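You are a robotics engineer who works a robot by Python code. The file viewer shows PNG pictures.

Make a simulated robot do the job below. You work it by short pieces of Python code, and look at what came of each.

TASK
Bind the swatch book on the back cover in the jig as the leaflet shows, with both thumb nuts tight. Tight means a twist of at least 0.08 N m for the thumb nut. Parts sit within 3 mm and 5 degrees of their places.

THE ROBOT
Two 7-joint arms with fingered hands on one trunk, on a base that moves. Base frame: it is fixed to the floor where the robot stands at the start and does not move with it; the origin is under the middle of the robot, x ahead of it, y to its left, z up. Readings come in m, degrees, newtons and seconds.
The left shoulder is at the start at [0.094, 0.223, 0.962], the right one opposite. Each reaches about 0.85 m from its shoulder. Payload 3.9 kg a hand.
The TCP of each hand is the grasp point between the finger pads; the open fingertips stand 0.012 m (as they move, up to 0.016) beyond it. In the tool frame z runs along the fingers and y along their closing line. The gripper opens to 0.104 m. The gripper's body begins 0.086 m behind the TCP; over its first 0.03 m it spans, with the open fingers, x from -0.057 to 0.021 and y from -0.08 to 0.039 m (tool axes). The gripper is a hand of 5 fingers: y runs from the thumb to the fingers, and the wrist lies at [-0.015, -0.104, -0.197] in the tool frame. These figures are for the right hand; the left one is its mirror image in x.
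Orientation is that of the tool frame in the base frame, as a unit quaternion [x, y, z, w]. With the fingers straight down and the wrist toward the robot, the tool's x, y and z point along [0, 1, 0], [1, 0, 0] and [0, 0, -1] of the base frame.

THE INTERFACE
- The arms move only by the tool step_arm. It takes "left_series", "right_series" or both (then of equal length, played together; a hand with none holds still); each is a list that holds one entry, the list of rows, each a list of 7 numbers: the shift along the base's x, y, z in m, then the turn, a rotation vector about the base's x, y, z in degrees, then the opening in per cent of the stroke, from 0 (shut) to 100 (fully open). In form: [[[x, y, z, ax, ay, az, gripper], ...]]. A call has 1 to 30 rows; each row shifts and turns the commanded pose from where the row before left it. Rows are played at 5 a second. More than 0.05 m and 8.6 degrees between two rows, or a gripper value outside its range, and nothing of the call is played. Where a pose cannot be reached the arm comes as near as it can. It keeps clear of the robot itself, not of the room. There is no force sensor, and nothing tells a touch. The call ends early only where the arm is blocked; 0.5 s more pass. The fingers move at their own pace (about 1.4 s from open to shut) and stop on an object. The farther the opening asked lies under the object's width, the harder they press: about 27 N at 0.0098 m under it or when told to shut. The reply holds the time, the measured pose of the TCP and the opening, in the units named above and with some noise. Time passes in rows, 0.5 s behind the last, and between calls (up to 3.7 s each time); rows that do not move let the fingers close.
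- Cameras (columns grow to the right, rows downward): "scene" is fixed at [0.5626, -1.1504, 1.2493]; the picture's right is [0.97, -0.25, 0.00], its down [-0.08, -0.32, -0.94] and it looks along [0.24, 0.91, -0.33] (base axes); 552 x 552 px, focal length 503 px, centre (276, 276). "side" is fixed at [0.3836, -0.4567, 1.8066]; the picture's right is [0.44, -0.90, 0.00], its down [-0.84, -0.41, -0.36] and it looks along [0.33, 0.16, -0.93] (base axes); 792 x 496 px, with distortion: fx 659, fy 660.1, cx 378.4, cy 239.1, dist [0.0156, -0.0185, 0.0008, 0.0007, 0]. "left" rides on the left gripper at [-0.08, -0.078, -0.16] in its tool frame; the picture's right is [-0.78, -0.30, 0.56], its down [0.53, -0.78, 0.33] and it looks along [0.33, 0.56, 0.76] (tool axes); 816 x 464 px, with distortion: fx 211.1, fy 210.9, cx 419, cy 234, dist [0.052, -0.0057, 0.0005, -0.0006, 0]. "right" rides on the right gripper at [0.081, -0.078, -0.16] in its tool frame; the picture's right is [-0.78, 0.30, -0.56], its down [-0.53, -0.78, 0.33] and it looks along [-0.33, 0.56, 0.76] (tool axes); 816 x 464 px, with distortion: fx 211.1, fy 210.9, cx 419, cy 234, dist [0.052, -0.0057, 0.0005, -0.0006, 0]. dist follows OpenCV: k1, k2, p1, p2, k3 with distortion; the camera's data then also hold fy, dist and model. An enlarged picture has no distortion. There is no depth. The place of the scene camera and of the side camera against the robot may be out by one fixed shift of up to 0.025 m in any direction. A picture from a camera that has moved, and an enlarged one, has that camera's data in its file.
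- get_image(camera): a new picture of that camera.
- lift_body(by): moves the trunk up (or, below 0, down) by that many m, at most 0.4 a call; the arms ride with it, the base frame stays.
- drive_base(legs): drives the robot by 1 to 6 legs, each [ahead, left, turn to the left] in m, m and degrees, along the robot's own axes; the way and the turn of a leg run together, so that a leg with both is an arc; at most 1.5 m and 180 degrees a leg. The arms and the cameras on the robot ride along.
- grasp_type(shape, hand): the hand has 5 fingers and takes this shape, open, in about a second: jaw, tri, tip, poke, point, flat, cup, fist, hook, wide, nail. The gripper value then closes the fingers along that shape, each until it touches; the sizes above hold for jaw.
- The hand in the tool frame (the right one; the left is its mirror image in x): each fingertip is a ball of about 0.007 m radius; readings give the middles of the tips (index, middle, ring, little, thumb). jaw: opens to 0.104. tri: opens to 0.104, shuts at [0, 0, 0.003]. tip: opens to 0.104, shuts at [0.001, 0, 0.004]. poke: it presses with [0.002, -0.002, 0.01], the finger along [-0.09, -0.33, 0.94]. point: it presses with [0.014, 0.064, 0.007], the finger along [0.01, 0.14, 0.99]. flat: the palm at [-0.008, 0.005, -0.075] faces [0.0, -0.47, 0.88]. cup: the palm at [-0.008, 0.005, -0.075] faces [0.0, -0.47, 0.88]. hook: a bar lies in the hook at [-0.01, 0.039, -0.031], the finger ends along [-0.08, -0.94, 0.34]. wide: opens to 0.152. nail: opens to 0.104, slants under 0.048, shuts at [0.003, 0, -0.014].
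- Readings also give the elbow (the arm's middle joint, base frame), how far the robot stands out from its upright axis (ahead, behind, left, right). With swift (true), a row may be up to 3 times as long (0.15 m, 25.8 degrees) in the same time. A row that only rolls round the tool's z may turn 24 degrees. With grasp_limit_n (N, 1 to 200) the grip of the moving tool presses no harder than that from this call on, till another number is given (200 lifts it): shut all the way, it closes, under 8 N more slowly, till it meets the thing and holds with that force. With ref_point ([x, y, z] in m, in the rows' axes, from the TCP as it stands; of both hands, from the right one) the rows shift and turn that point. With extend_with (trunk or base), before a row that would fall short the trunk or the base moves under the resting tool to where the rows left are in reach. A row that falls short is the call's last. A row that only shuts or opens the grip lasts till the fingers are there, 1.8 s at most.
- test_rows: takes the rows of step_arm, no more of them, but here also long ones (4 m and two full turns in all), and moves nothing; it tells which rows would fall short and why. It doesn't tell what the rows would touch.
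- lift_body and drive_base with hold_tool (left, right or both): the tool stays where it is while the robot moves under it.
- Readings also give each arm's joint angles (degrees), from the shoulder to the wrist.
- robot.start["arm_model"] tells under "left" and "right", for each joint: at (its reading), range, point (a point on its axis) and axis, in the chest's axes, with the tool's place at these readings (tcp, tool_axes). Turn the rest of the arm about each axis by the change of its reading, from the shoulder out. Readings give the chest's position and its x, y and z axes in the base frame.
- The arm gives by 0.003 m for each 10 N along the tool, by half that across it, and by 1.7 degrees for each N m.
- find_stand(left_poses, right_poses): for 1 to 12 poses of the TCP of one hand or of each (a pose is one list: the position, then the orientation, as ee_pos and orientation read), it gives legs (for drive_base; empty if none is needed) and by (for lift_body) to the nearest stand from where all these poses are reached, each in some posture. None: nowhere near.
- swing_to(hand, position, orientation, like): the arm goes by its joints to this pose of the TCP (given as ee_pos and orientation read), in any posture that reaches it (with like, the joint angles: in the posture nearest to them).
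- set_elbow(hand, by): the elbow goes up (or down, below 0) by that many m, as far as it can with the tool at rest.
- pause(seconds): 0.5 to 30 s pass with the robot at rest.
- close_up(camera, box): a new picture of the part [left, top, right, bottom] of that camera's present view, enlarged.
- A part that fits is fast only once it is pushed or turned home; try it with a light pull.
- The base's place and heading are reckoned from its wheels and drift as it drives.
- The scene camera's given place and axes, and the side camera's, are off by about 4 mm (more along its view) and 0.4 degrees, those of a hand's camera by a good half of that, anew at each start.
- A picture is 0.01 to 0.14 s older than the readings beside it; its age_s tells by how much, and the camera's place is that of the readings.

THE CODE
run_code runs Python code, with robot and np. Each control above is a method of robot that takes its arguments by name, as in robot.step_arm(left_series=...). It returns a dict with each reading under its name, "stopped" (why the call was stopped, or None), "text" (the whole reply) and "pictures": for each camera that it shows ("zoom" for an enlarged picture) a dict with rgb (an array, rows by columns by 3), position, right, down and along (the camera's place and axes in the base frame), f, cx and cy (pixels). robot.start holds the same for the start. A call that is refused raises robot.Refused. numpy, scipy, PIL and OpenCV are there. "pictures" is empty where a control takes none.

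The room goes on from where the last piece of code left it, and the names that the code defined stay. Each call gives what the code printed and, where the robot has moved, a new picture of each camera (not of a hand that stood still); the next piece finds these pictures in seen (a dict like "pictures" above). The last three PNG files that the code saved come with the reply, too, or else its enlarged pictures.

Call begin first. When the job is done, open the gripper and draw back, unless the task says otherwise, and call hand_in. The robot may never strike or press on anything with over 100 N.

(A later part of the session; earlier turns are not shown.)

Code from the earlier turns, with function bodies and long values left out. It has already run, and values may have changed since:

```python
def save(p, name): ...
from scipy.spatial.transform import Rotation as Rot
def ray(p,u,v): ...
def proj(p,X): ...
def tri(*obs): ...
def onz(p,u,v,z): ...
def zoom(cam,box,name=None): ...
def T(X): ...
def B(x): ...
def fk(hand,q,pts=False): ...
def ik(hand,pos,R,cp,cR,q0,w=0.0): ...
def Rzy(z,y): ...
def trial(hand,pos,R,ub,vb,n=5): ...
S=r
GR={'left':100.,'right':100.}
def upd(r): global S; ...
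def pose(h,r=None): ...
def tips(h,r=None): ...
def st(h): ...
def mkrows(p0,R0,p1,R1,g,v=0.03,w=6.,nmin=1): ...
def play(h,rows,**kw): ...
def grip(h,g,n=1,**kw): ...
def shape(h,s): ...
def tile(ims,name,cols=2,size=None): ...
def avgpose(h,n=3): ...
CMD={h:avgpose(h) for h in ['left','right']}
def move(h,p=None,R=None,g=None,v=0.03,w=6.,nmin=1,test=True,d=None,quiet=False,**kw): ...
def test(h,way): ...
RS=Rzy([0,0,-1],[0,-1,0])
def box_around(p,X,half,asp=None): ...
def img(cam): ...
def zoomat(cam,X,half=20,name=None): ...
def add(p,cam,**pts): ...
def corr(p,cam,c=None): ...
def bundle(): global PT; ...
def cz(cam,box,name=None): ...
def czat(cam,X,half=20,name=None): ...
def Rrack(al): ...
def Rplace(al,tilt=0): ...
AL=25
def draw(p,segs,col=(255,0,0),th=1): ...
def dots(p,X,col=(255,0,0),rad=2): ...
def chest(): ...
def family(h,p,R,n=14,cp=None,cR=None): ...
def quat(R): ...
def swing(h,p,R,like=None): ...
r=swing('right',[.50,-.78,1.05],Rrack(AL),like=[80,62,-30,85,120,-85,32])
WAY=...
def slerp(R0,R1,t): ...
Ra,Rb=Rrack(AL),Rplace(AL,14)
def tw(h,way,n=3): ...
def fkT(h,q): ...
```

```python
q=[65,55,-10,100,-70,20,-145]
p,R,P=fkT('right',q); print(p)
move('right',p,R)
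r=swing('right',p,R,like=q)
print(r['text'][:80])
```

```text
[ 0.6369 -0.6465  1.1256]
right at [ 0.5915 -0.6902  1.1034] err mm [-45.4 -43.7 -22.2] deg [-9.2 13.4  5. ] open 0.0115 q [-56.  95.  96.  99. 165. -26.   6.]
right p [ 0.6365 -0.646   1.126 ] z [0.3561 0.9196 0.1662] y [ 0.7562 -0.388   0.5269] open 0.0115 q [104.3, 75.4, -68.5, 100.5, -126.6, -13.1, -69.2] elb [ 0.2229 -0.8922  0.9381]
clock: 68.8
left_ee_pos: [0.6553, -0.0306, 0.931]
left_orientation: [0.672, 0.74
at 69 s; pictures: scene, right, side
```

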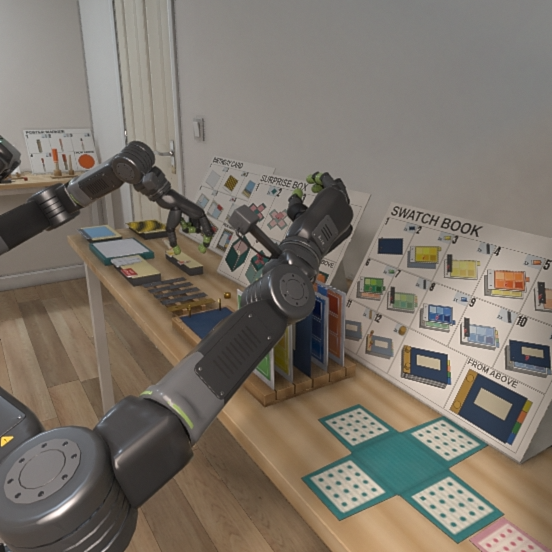

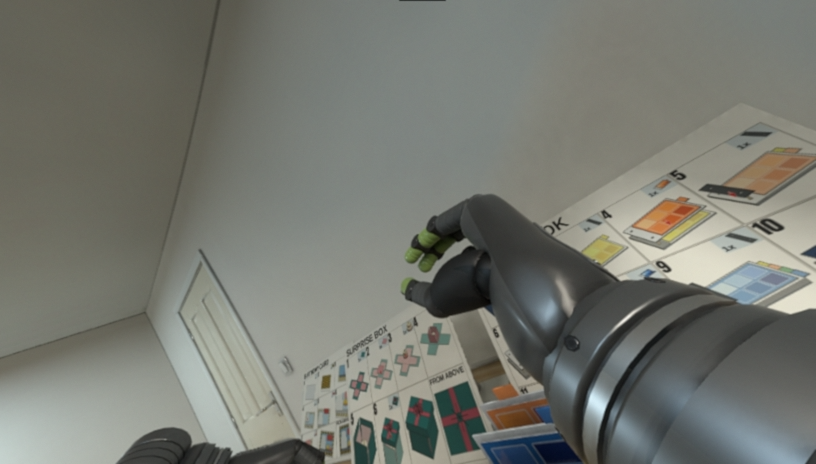

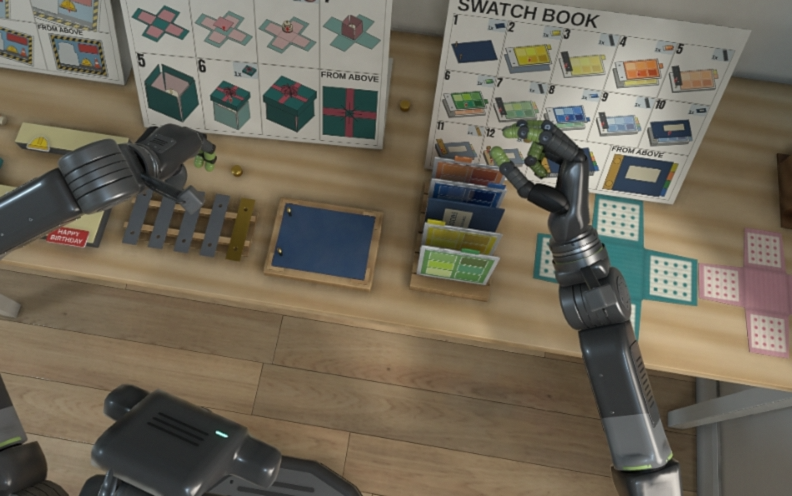

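```python
def move(h,p=None,R=None,g=None,v=0.03,w=6.,nmin=1,d=None,quiet=False,**kw):
    p0,R0=CMD[h]
    if d is not None: p=p0+np.array(d,float)
    p=p0 if p is None else np.array(p,float); R=R0 if R is None else R
    rows=mkrows(p0,R0,p,R,GR[h] if g is None else g,v,w,nmin)
    r=play(h,rows,**kw)
    pm,Rm=pose(h)
    e=pm-p; er=np.degrees(Rot.from_matrix(Rm@R.T).as_rotvec())
    if not quiet: print(h,'at',pm,'err mm',np.round(e*1000,1),'deg',np.round(er,1),'open',r[h+'_opening'],'q',np.round(r[h+'_joint angles']))
    if r.get('stopped') or 'short' in r['text'] or np.linalg.norm(e)>0.012 or np.linalg.norm(er)>4:
        CMD[h]=(pm,Rm); print('!!',[l for l in r['text'].split('\n') if 'short' in l or 'block' in l or 'stop' in l])
        raise RuntimeError('move fell short')
    CMD[h]=(p,R)
    return r
cp,cR=chest()
q,e=ik('right',np.array([.58,-.74,1.07]),Ra,cp,cR,np.array([75,55,-15,85,-70,70,-140.]));print(q,e)
r=swing('right',[.58,-.74,1.07],Ra,like=q)
PATH=[([.5915,-.73,.95],Ra),([.5915,-.66,.93],Ra),([.5915,-.66,1.10],Ra),([.58,-.50,1.10],Ra),([.56,-.47,1.05],slerp(Ra,Rb,.5)),([.55,-.46,.95],Rb),([.55,-.46,.865],Rb)]
tw('right',PATH)
```

```text
[  91.6087   59.9821  -12.8045   72.3941  -72.6719   91.0255 -139.7051] 3.4319179798222215e-13
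right p [ 0.58   -0.7394  1.0694] z [ 0.0036  0.905  -0.4254] y [ 1.     -0.0033  0.0013] open 0.0115 q [91.9, 61.0, -14.2, 73.2, -71.6, 90.1, -139.5] elb [ 0.2841 -0.8642  0.9146]
every row is in reach
at 72 s; pictures: scene, right, side
```

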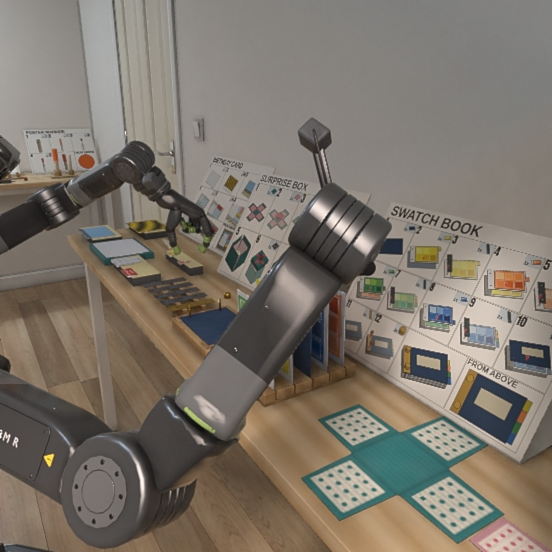

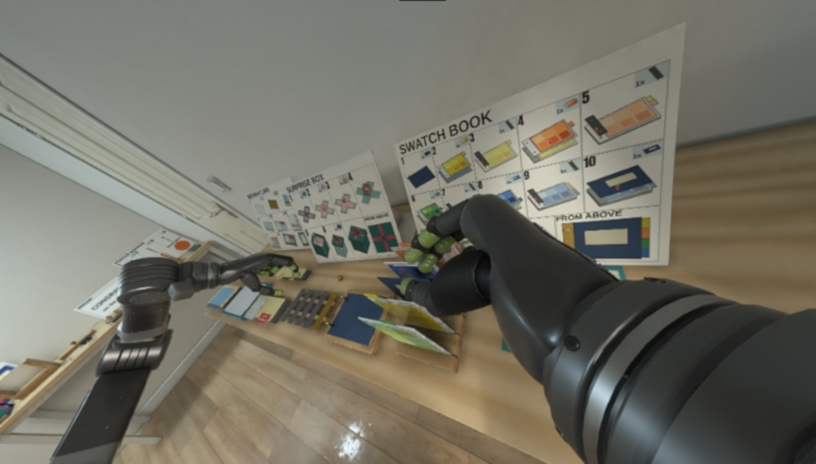

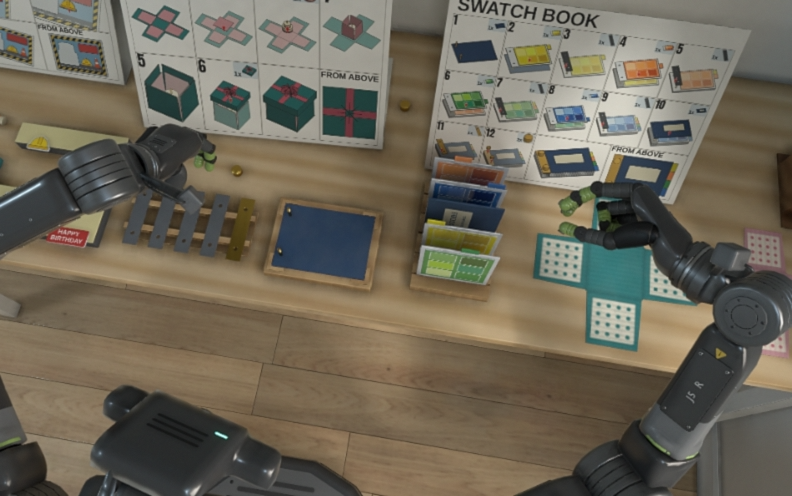

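```python
move('right',[.58,-.50,1.10],Ra)
move('right',[.56,-.47,1.05],slerp(Ra,Rb,.5))
move('right',[.55,-.46,.97],Rb)
move('right',[.548,-.46,.90],Rb,v=0.015)
upd(robot.pause(seconds=1)); st('right')
p,R=pose('right')
z1=czat('side',[p,p+R@[0,.05,-.09],PT['pF'],PT['gTR']],10)
z2=czat('scene',[p,p+R@[0,.05,-.09],PT['pF'],PT['gTR']],10)
save(dots(z1,tips('right'),(0,0,255),4),'a.png');save(dots(z2,tips('right'),(0,0,255),4),'b.png')
```

```text
right at [ 0.5811 -0.5008  1.1001] err mm [ 1.1 -0.8  0.1] deg [-0.3  0.1 -0.2] open 0.0115 q [  96.   46.  -27.  101.  -90.   75. -105.]
right at [ 0.5592 -0.4707  1.0496] err mm [-0.8 -0.7 -0.4] deg [ 0.1 -0.   0. ] open 0.0115 q [  92.   46.  -32.  129. -118.   85.  -22.]
right at [ 0.5503 -0.4594  0.9699] err mm [ 0.3  0.6 -0.1] deg [-0.2  0.2 -0. ] open 0.0115 q [ 106.   39.  -55.  132. -117.  103.   50.]
right at [ 0.5481 -0.4586  0.8989] err mm [ 0.1  1.4 -1.1] deg [-0.3  0.1 -0. ] open 0.0115 q [  94.   42.  -62.  138. -130.   97.   52.]
right p [ 0.5477 -0.4589  0.8993] z [ 0.9062  0.409  -0.1072] y [-0.0037 -0.2459 -0.9693] open 0.0115 q [94.3, 41.9, -62.2, 137.5, -129.9, 96.6, 51.7] elb [ 0.3642 -0.7856  0.9161]
at 82 s; pictures: scene, right, side, a.png, b.png
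```

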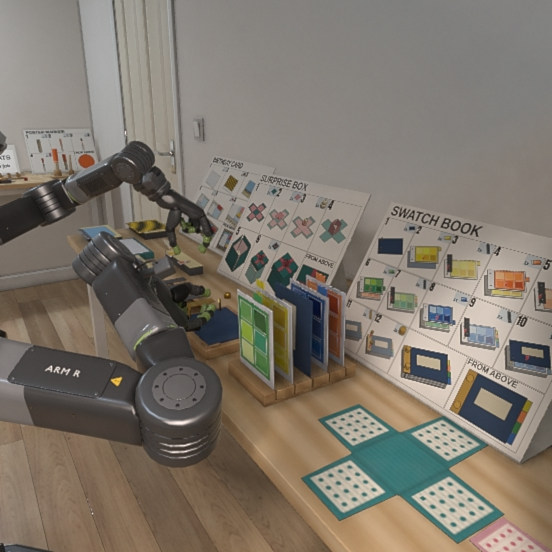

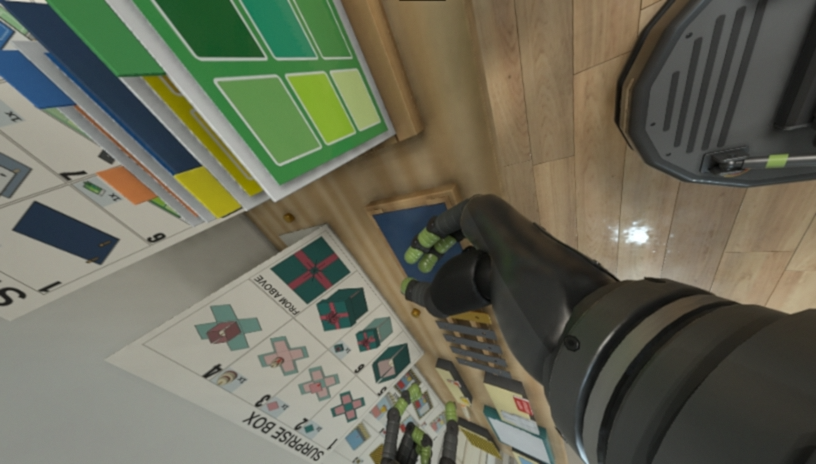

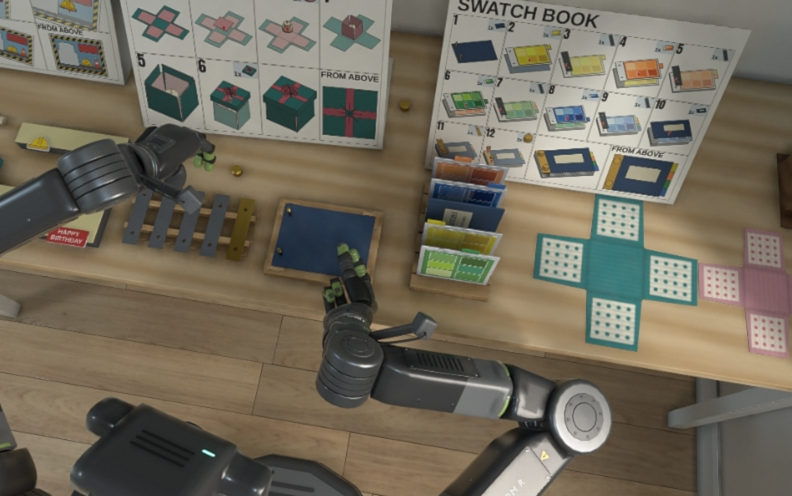

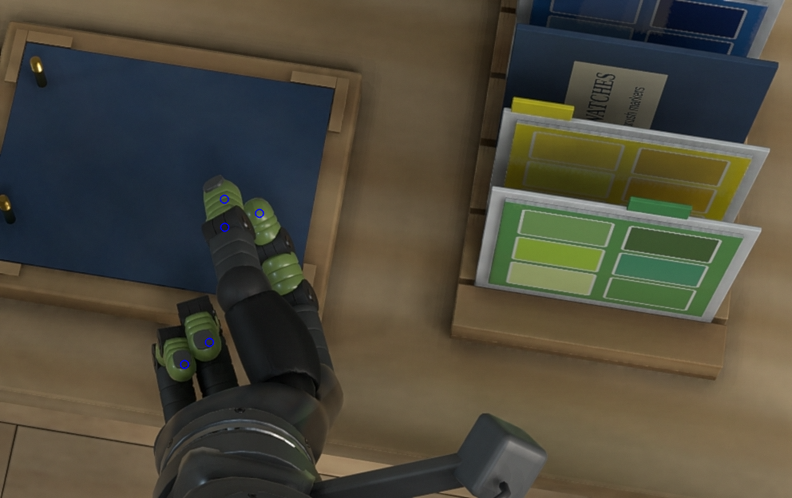

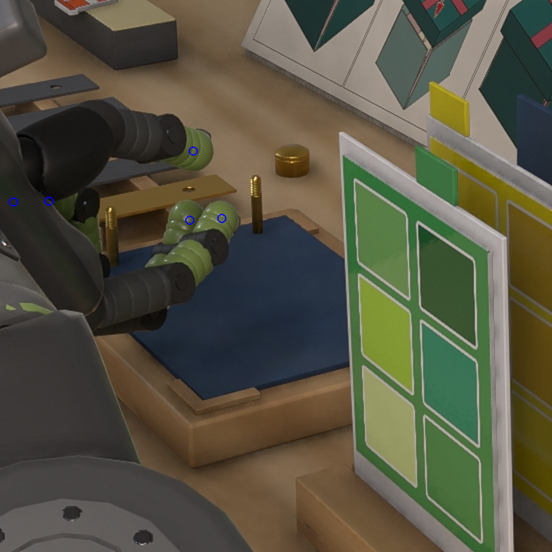

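```python
def to_rack():
    move('right',[.55,-.46,.97],Rb,quiet=True)
    move('right',[.56,-.47,1.05],slerp(Ra,Rb,.5),quiet=True)
    move('right',[.58,-.50,1.10],Ra,quiet=True)
    move('right',[.58,-.73,1.06],Ra,g=12)
to_rack()
move('right',[.5915,-.72,.95],Ra)
move('right',[.5915,-.695,.935],Ra,v=.01)
upd(robot.pause(seconds=1)); st('right')
def rackview(name='a.png'):
    p,R=pose('right')
    z1=czat('side',[p+R@[0,.045,-.04],p+R@[0,-.045,-.04],p+[0,.07,0]],5)
    z2=czat('right',[p+R@[0,.045,-.0],p+R@[0,-.045,-.0],p+[0,.05,0.03]],15)
    tile([dots(z1,tips('right'),(0,0,255),4),z2],name,cols=1)
    return z1,z2
rackview();
```

```text
right at [ 0.5789 -0.7295  1.06  ] err mm [-1.1  0.5  0. ] deg [-0.   0.2 -0.1] open 0.0115 q [  95.   71.  -37.   77.  -56.   76. -146.]
right at [ 0.59   -0.7207  0.9501] err mm [-1.5 -0.7  0.1] deg [ 0.1 -0.1  0. ] open 0.0115 q [  74.   76.  -36.   84.  -48.   61. -159.]
right at [ 0.5914 -0.6957  0.935 ] err mm [-0.1 -0.7  0. ] deg [ 0.1  0.2 -0. ] open 0.0115 q [  72.   77.  -39.   89.  -47.   56. -158.]
right p [ 0.5913 -0.696   0.9351] z [-0.001   0.9069 -0.4213] y [ 1.     -0.0002 -0.0028] open 0.0115 q [72.3, 76.9, -38.8, 88.7, -47.3, 55.7, -158.0] elb [ 0.1909 -0.8934  0.9251]
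at 94 s; pictures: scene, right, side, a.png
```

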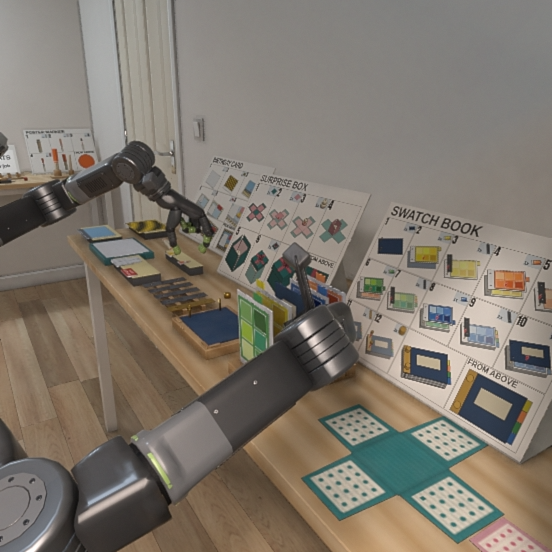

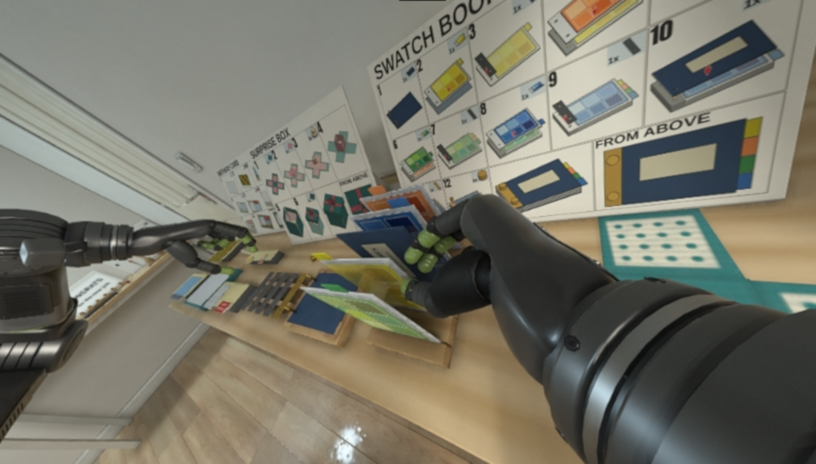

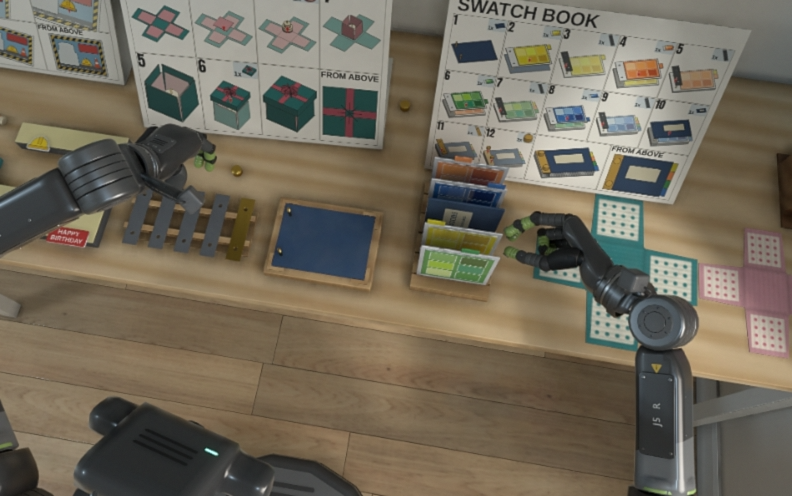

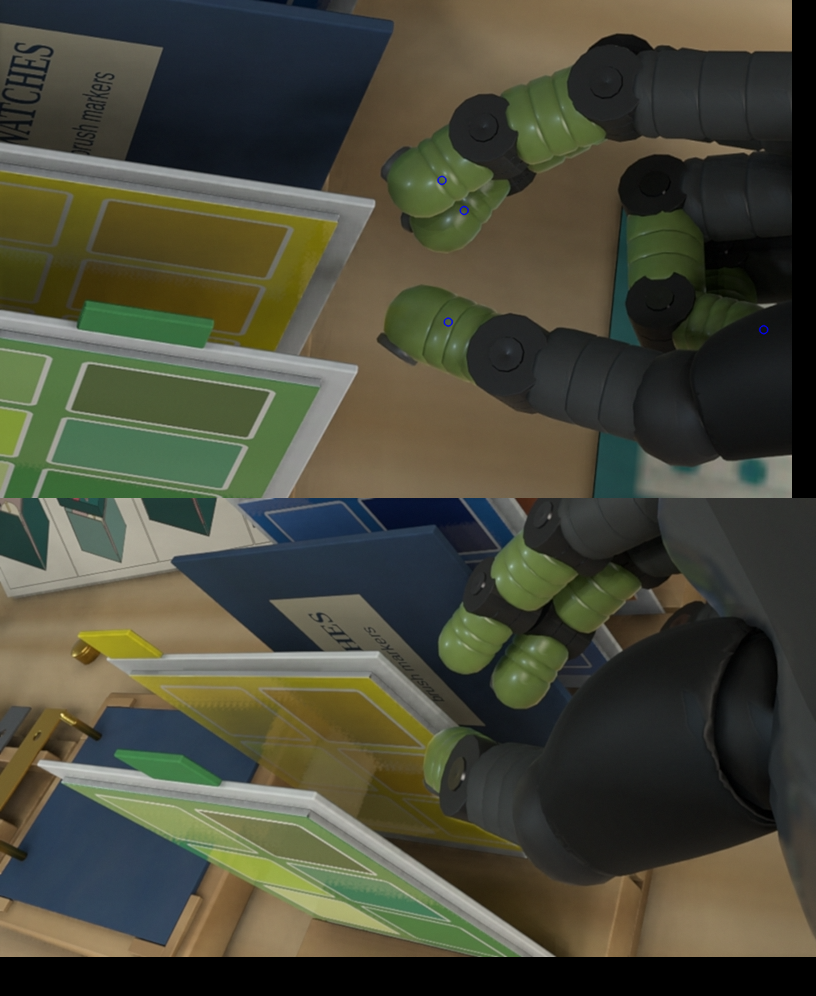

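```python
move('right',[.592,-.666,.930],Ra,v=.005)
za=rackview('a.png')
r=grip('right',0,2,grasp_limit_n=25); print(r['right_opening'],r['right_fingertips']); st('right')
zb=rackview('b.png')
```

```text
right at [ 0.5914 -0.6663  0.9295] err mm [-0.6 -0.3 -0.5] deg [-0.   0.2 -0.1] open 0.0115 q [  72.   76.  -40.   93.  -50.   52. -154.]
0.0 [[0.0095, 0.0059, 0.0042], [-0.0094, 0.0067, 0.0042], [-0.0237, -0.0066, -0.058], [-0.0359, -0.0082, -0.0657], [-0.0005, -0.0058, 0.003]]
right p [ 0.5915 -0.6665  0.9298] z [ 0.0014  0.9068 -0.4216] y [ 1.     -0.0017 -0.0004] open 0.0 q [72.1, 76.1, -39.6, 93.4, -50.3, 51.5, -154.1] elb [ 0.1965 -0.8922  0.9178]
at 97 s; pictures: scene, right, side, a.png, b.png
```

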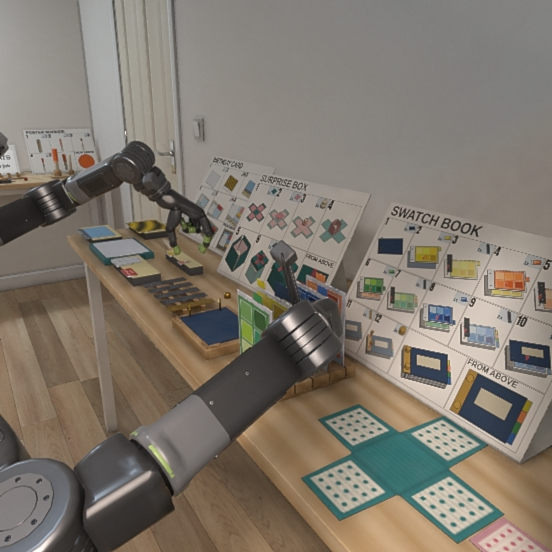

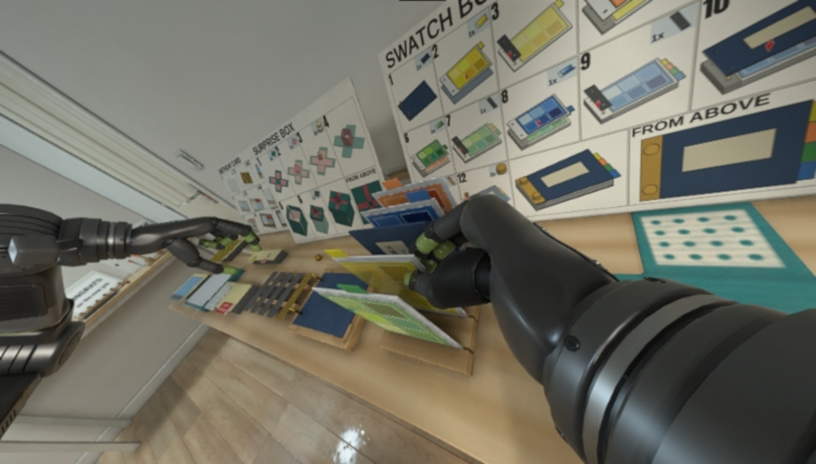

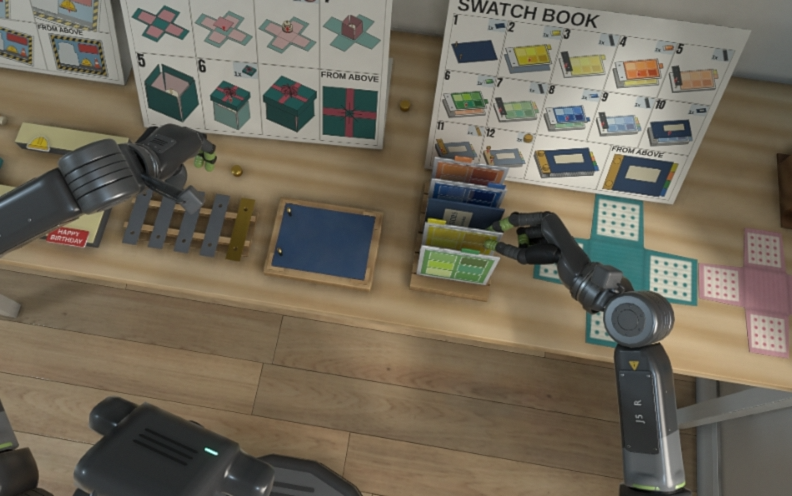

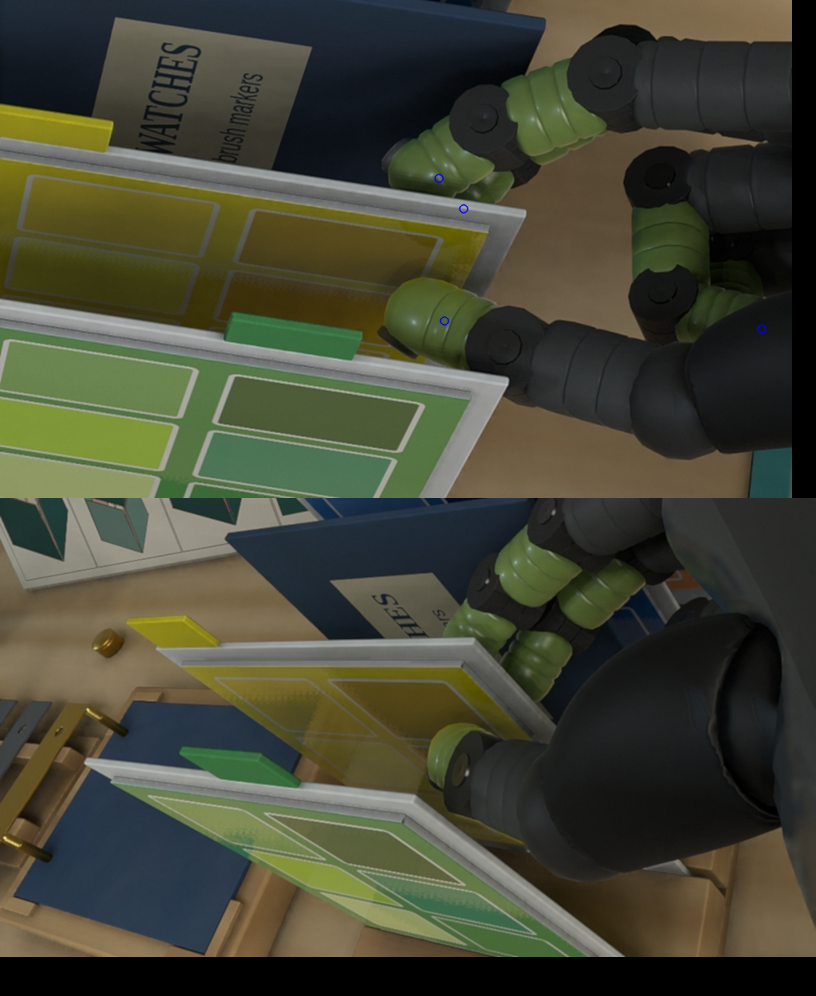

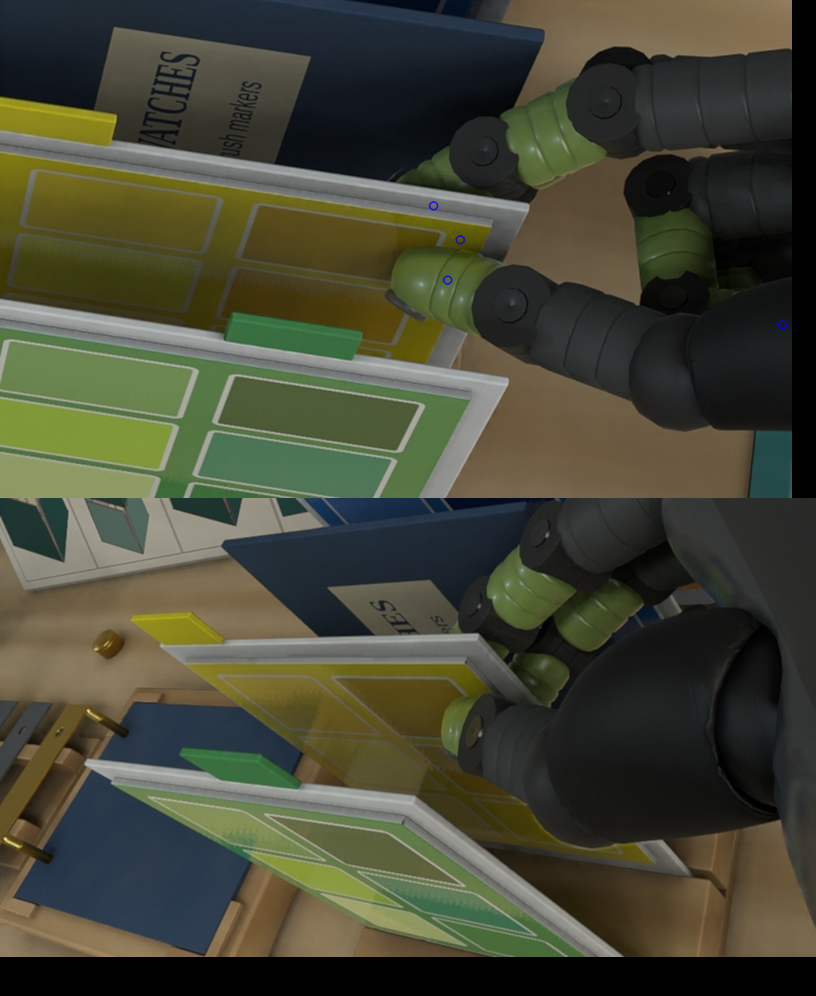

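```python
move('right',d=[0,0,.03],v=.005)
print(S['right_fingertips'])
zb=rackview('a.png')
move('right',[.592,-.666,1.11],v=.015)
print(S['right_fingertips'])
p,R=pose('right')
z=czat('left',[p,p+[0,.11,.03],p+[0,.11,-.13],p+[0,0,-.13]],10,'b.png')
```

```text
right at [ 0.5918 -0.6659  0.9595] err mm [-0.2  0.1 -0.5] deg [ 0.1  0.2 -0. ] open 0.0 q [  77.   75.  -39.   93.  -53.   55. -149.]
[[0.0082, 0.0058, 0.0045], [-0.0087, 0.0057, 0.0046], [-0.0245, -0.0044, -0.0658], [-0.0367, -0.0045, -0.0701], [-0.0005, -0.0058, 0.003]]
right at [ 0.5933 -0.6652  1.1098] err mm [ 1.3  0.8 -0.2] deg [-0.   0.2 -0.1] open 0.0 q [ 104.   63.  -39.   80.  -64.   75. -133.]
[[0.0082, 0.0058, 0.0045], [-0.0087, 0.0057, 0.0046], [-0.0245, -0.0044, -0.0658], [-0.0367, -0.0045, -0.0701], [-0.0005, -0.0058, 0.003]]
at 101 s; pictures: scene, right, side, a.png, b.png
```

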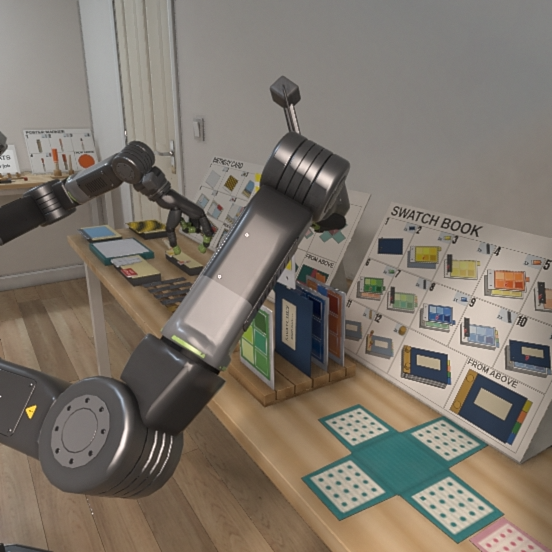

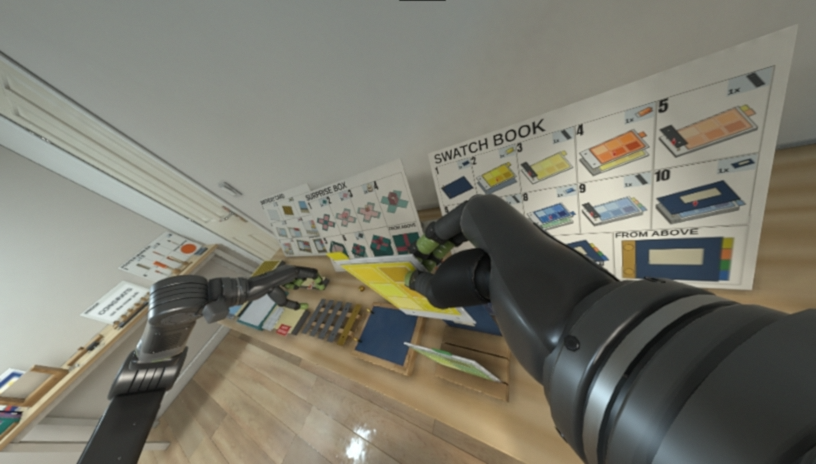

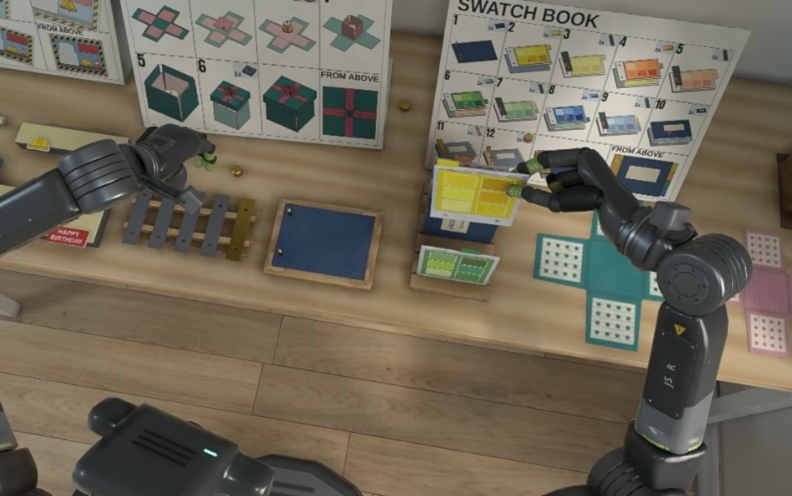

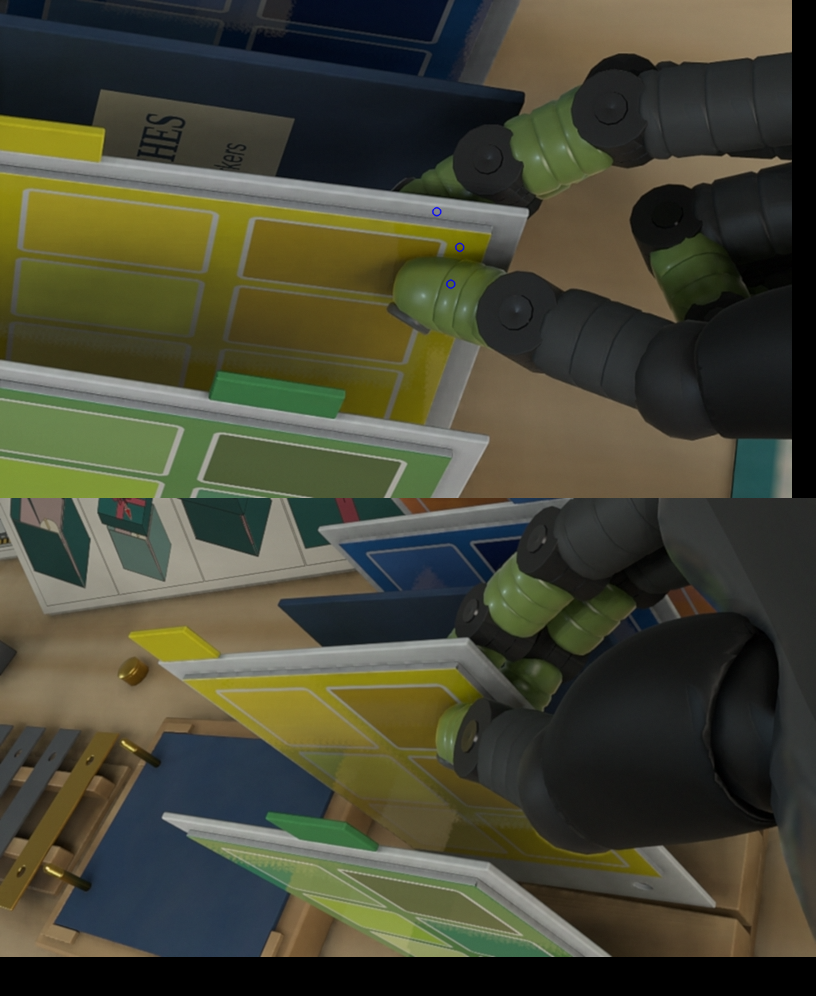

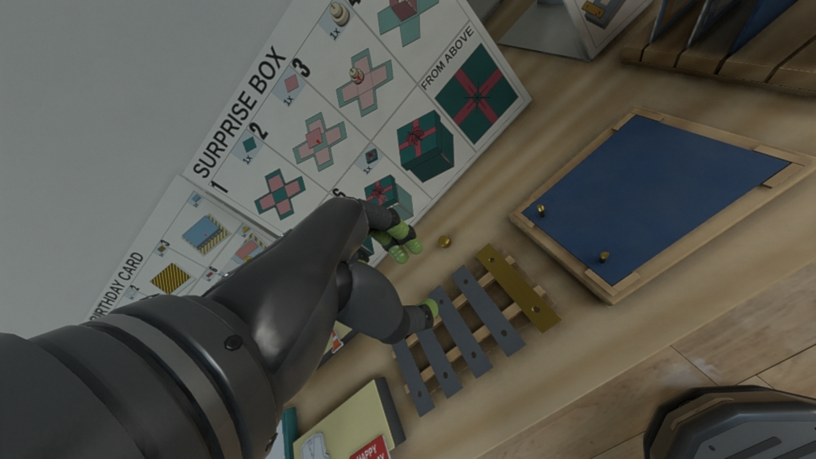

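```python
LV=[.67,-.235,.89]
move('left',LV,RS)
move('right',[.58,-.50,1.11],Ra,v=.02)
move('right',[.56,-.47,1.05],slerp(Ra,Rb,.5),v=.02,w=4)
move('right',[.55,-.46,.97],Rb,v=.02,w=4)
move('right',[.545,-.46,.92],Rb,v=.01)
upd(robot.pause(seconds=1)); st('right'); print(S['right_fingertips'])
REG=[[.53,-.33,.82],[.66,-.33,.82],[.53,-.33,.91],[.66,-.33,.91],[.53,-.50,.93],[.66,-.50,.93]]
za=czat('side',REG,5,'a.png'); zb=czat('scene',REG,5,'b.png'); zc=czat('left',REG,5,'c.png')
```

```text
left at [ 0.6662 -0.2355  0.8912] err mm [-3.8 -0.5  1.2] deg [-0.1 -0.1 -0.1] open 0.0423 q [108.  24. -63.  54. 106. -93. -56.]
right at [ 0.5798 -0.5002  1.1096] err mm [-0.2 -0.2 -0.4] deg [-0.   0.2 -0.1] open 0.0 q [ 107.   55.  -46.  101.  -80.   62. -106.]
right at [ 0.5586 -0.4706  1.0514] err mm [-1.4 -0.6  1.4] deg [-0.2  0.1 -0.1] open 0.0 q [ 107.   57.  -54.  129. -114.   70.  -16.]
right at [ 0.5512 -0.4621  0.9709] err mm [ 1.2 -2.1  0.9] deg [-0.2 -0.   0.2] open 0.0 q [ 105.   40.  -58.  133. -118.  100.   50.]
right at [ 0.5442 -0.4615  0.9209] err mm [-0.8 -1.5  0.9] deg [ 0.  -0.1  0.1] open 0.0 q [  98.   42.  -61.  138. -126.   97.   52.]
right p [ 0.5442 -0.4616  0.921 ] z [ 0.9059  0.411  -0.1018] y [ 0.0012 -0.2428 -0.9701] open 0.0 q [98.2, 42.4, -61.4, 137.6, -125.7, 97.0, 52.3] elb [ 0.3632 -0.7872  0.9341]
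[[0.0072, 0.0068, 0.0039], [-0.0094, 0.0059, 0.0041], [-0.0245, -0.0044, -0.0658], [-0.0367, -0.0045, -0.0701], [-0.0013, -0.0053, 0.0029]]
at 116 s; pictures: scene, right, left, side, a.png, b.png, c.png
```

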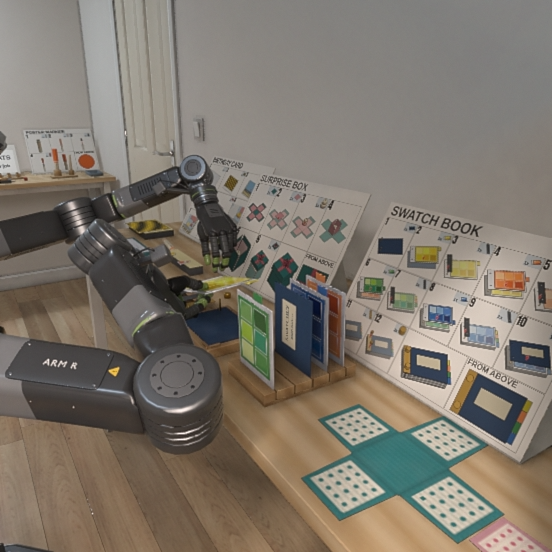

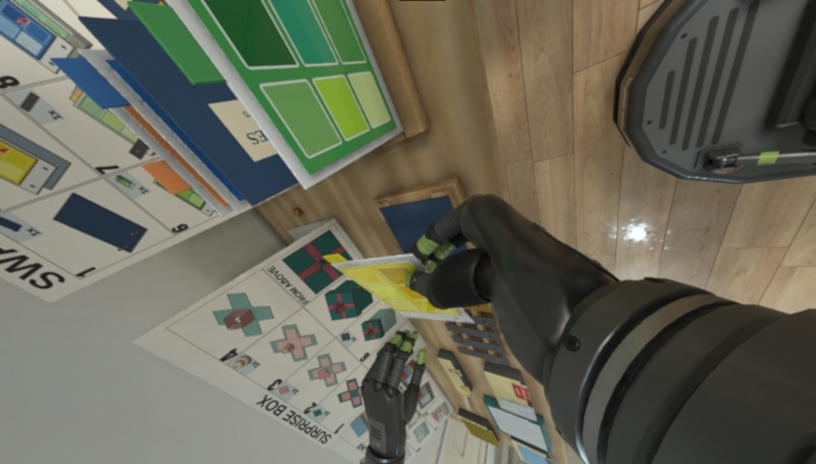

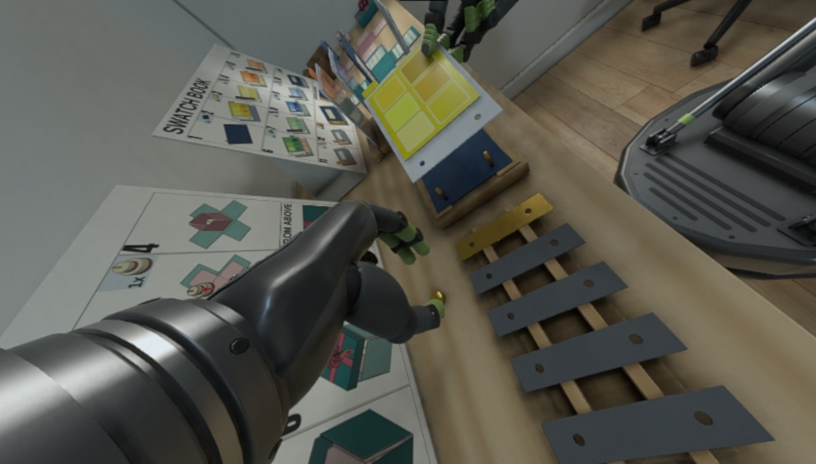

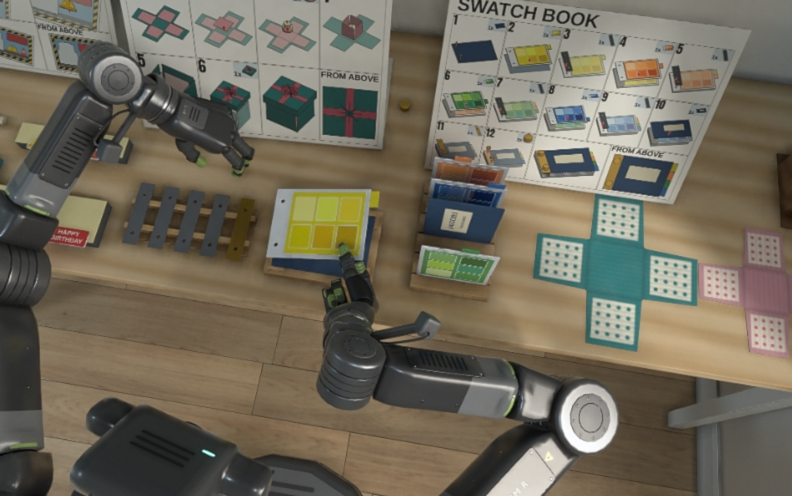

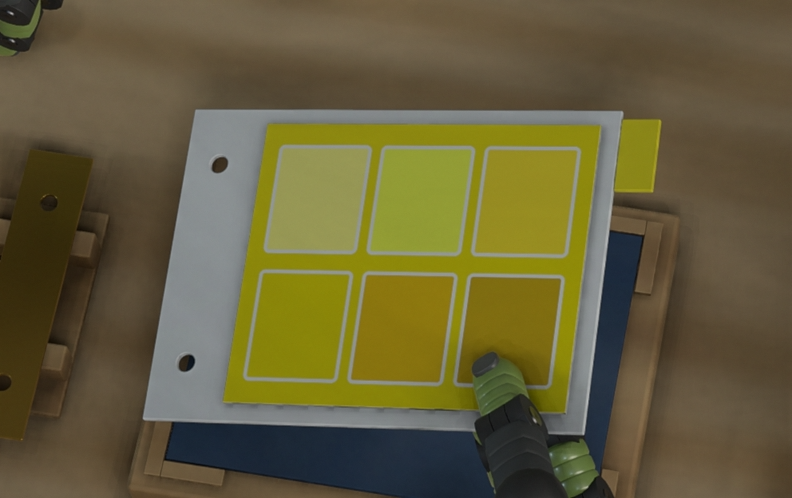

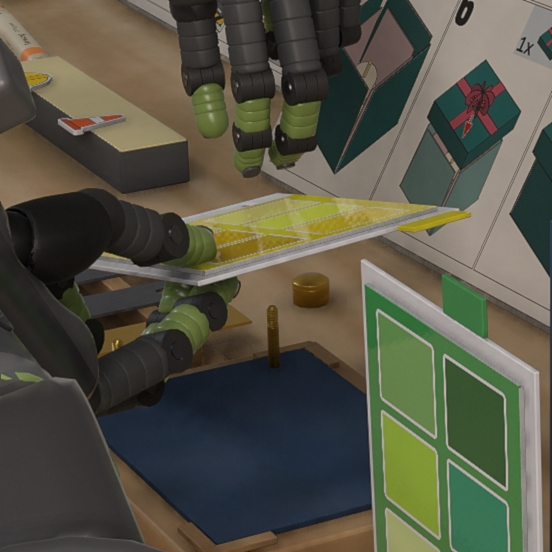

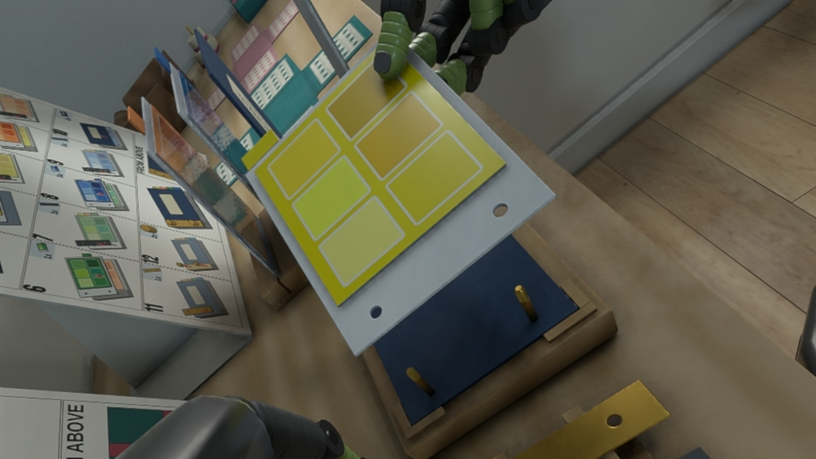

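```python
def t3(*obs):
    X,e=tri(*obs); return T(X),e
hF=t3((za,219.5,164.5),(zc,376,312)); hN=t3((za,186,362.5),(zc,501,210))
kFL=t3((za,195,110),(zc,358,355)); kNL=t3((za,144,420),(zc,555,196)); kFR=t3((za,623,112),(zc,246,176)); kNR=t3((za,584,434),(zb,197,281))
for n in 'hF hN kFL kNL kFR kNR'.split(): print(n,globals()[n])
print(np.linalg.norm(hF[0]-hN[0]))
p,R=pose('right')
print('in tool',R.T@(hF[0]-p),R.T@(hN[0]-p))
zp=czat('left',[PT['pN'],PT['pF'],hF[0],hN[0]],12)
save(dots(zp,[PT['pN'],PT['pF'],hF[0],hN[0]],rad=2),'a.png')
```

```text
hF (array([ 0.617 , -0.3481,  0.8976]), [0.0001, 0.0001])
hN (array([ 0.5472, -0.3513,  0.8943]), [0.0005, 0.0005])
kFL (array([ 0.6357, -0.3353,  0.8951]), [0.0007, 0.0007])
kNL (array([ 0.5274, -0.3412,  0.8898]), [0.0002, 0.0002])
kFR (array([ 0.6414, -0.4802,  0.9316]), [0.0002, 0.0002])
kNR (array([ 0.5329, -0.4857,  0.9262]), [0.0, 0.0])
0.06992740537065861
in tool [-0.074  -0.0047  0.1149] [-0.1015 -0.0009  0.0507]
at 116 s; pictures: a.png
```

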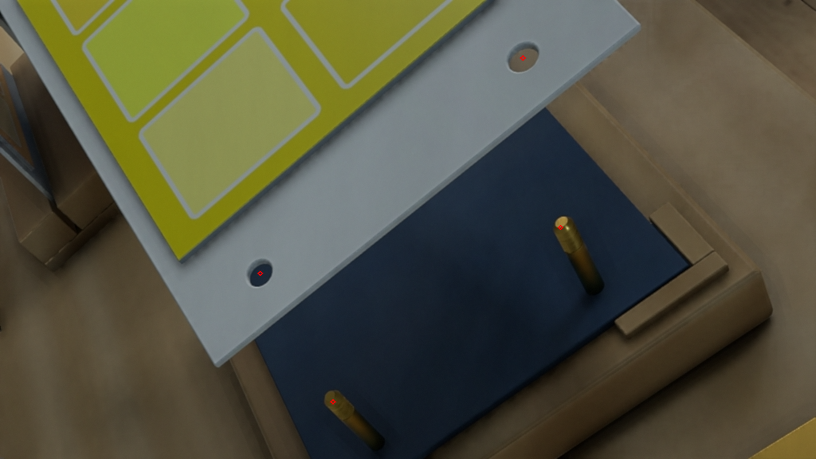

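```python
def frame_from(hN,hF,planepts):
    o=(hN+hF)/2; ex=(hF-hN)/np.linalg.norm(hF-hN)
    Pp=np.array(planepts); n=np.linalg.svd(Pp-Pp.mean(0))[2][2]; n*=np.sign(n[2])
    ex=ex-n*(ex@n); ex/=np.linalg.norm(ex)
    return o,np.stack([ex,np.cross(n,ex),n],1)
def attach(h,o,F):
    p,R=pose(h); return R.T@(o-p),R.T@F
def target(att,o,tilt=0,yaw=0):
    F=Rot.from_euler('z',yaw,degrees=True).as_matrix()@Rot.from_rotvec([-np.radians(tilt),0,0]).as_matrix()
    R=F@att[1].T; return o-R@att[0],R
def holes(h,att):
    p,R=pose(h); o=p+R@att[0]; F=R@att[1]; return o-0.035*F[:,0],o+0.035*F[:,0]
def settle(h,p,R,tol=0.0004,n=3,quiet=False,ref=None):
    # closed loop on the measured pose
    for i in range(n):
        upd(robot.pause(seconds=0.5))
        pm,Rm=pose(h); e=p-pm; er=Rot.from_matrix(R@Rm.T).as_rotvec()
        if np.linalg.norm(e)<tol and np.linalg.norm(er)<np.radians(.25): break
        play(h,[[*map(float,B(e)),*map(float,B(np.degrees(er))),GR[h]]])
    pm,Rm=pose(h); CMD[h]=(np.array(p),R)
    if not quiet: print('settled',i,np.round((pm-p)*1000,1),np.round(np.degrees(Rot.from_matrix(Rm@R.T).as_rotvec()),2))
o,F=frame_from(hN[0],hF[0],[hN[0],hF[0],kFL[0],kNL[0],kFR[0],kNR[0]])
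print(o,F)
ATT=attach('right',o,F)
PN=np.array([.5564,-.348,.852]);PF=np.array([.6262,-.3482,.852]);PM=(PN+PF)/2
p,R=target(ATT,PM+[0,0,.009],14); print(p)
move('right',p+[0,0,.015],R,v=.01,w=2); move('right',p,R,v=.005); settle('right',p,R)
def holeview(h='right',att=None,cams=('side','left','scene'),half=9):
    hn,hf=holes(h,att or ATT); out={}
    for c in cams:
        out[c]=czat(c,[PN,PF,hn,hf,PN-[0,0,.01],PF-[0,0,.01]],half)
    return out
hv=holeview(); hn,hf=holes('right',ATT); print(hn,hf)
for c,n in zip(hv,['a.png','b.png','c.png']): save(dots(dots(hv[c],[PN,PF],(0,255,0),1),[hn,hf],rad=1),n)
```

```text
[ 0.5821 -0.3497  0.8959] [[ 0.9977 -0.0332 -0.0598]
 [ 0.0466  0.9697  0.2398]
 [ 0.05   -0.242   0.969 ]]
[ 0.5495 -0.4581  0.8881]
right at [ 0.5481 -0.4592  0.902 ] err mm [-1.5 -1.1 -1.1] deg [-0.2  0.  -0. ] open 0.0 q [  98.   40.  -64.  136. -126.   98.   55.]
right at [ 0.5484 -0.4593  0.8883] err mm [-1.2 -1.2  0.2] deg [-0.2  0.  -0. ] open 0.0 q [  96.   41.  -65.  136. -129.   98.   56.]
settled 2 [ 1.   0.2 -0.8] [-0.12  0.15  0.41]
[ 0.5565 -0.3479  0.8599] [ 0.6265 -0.3474  0.8597]
at 122 s; pictures: scene, right, side, a.png, b.png, c.png
```

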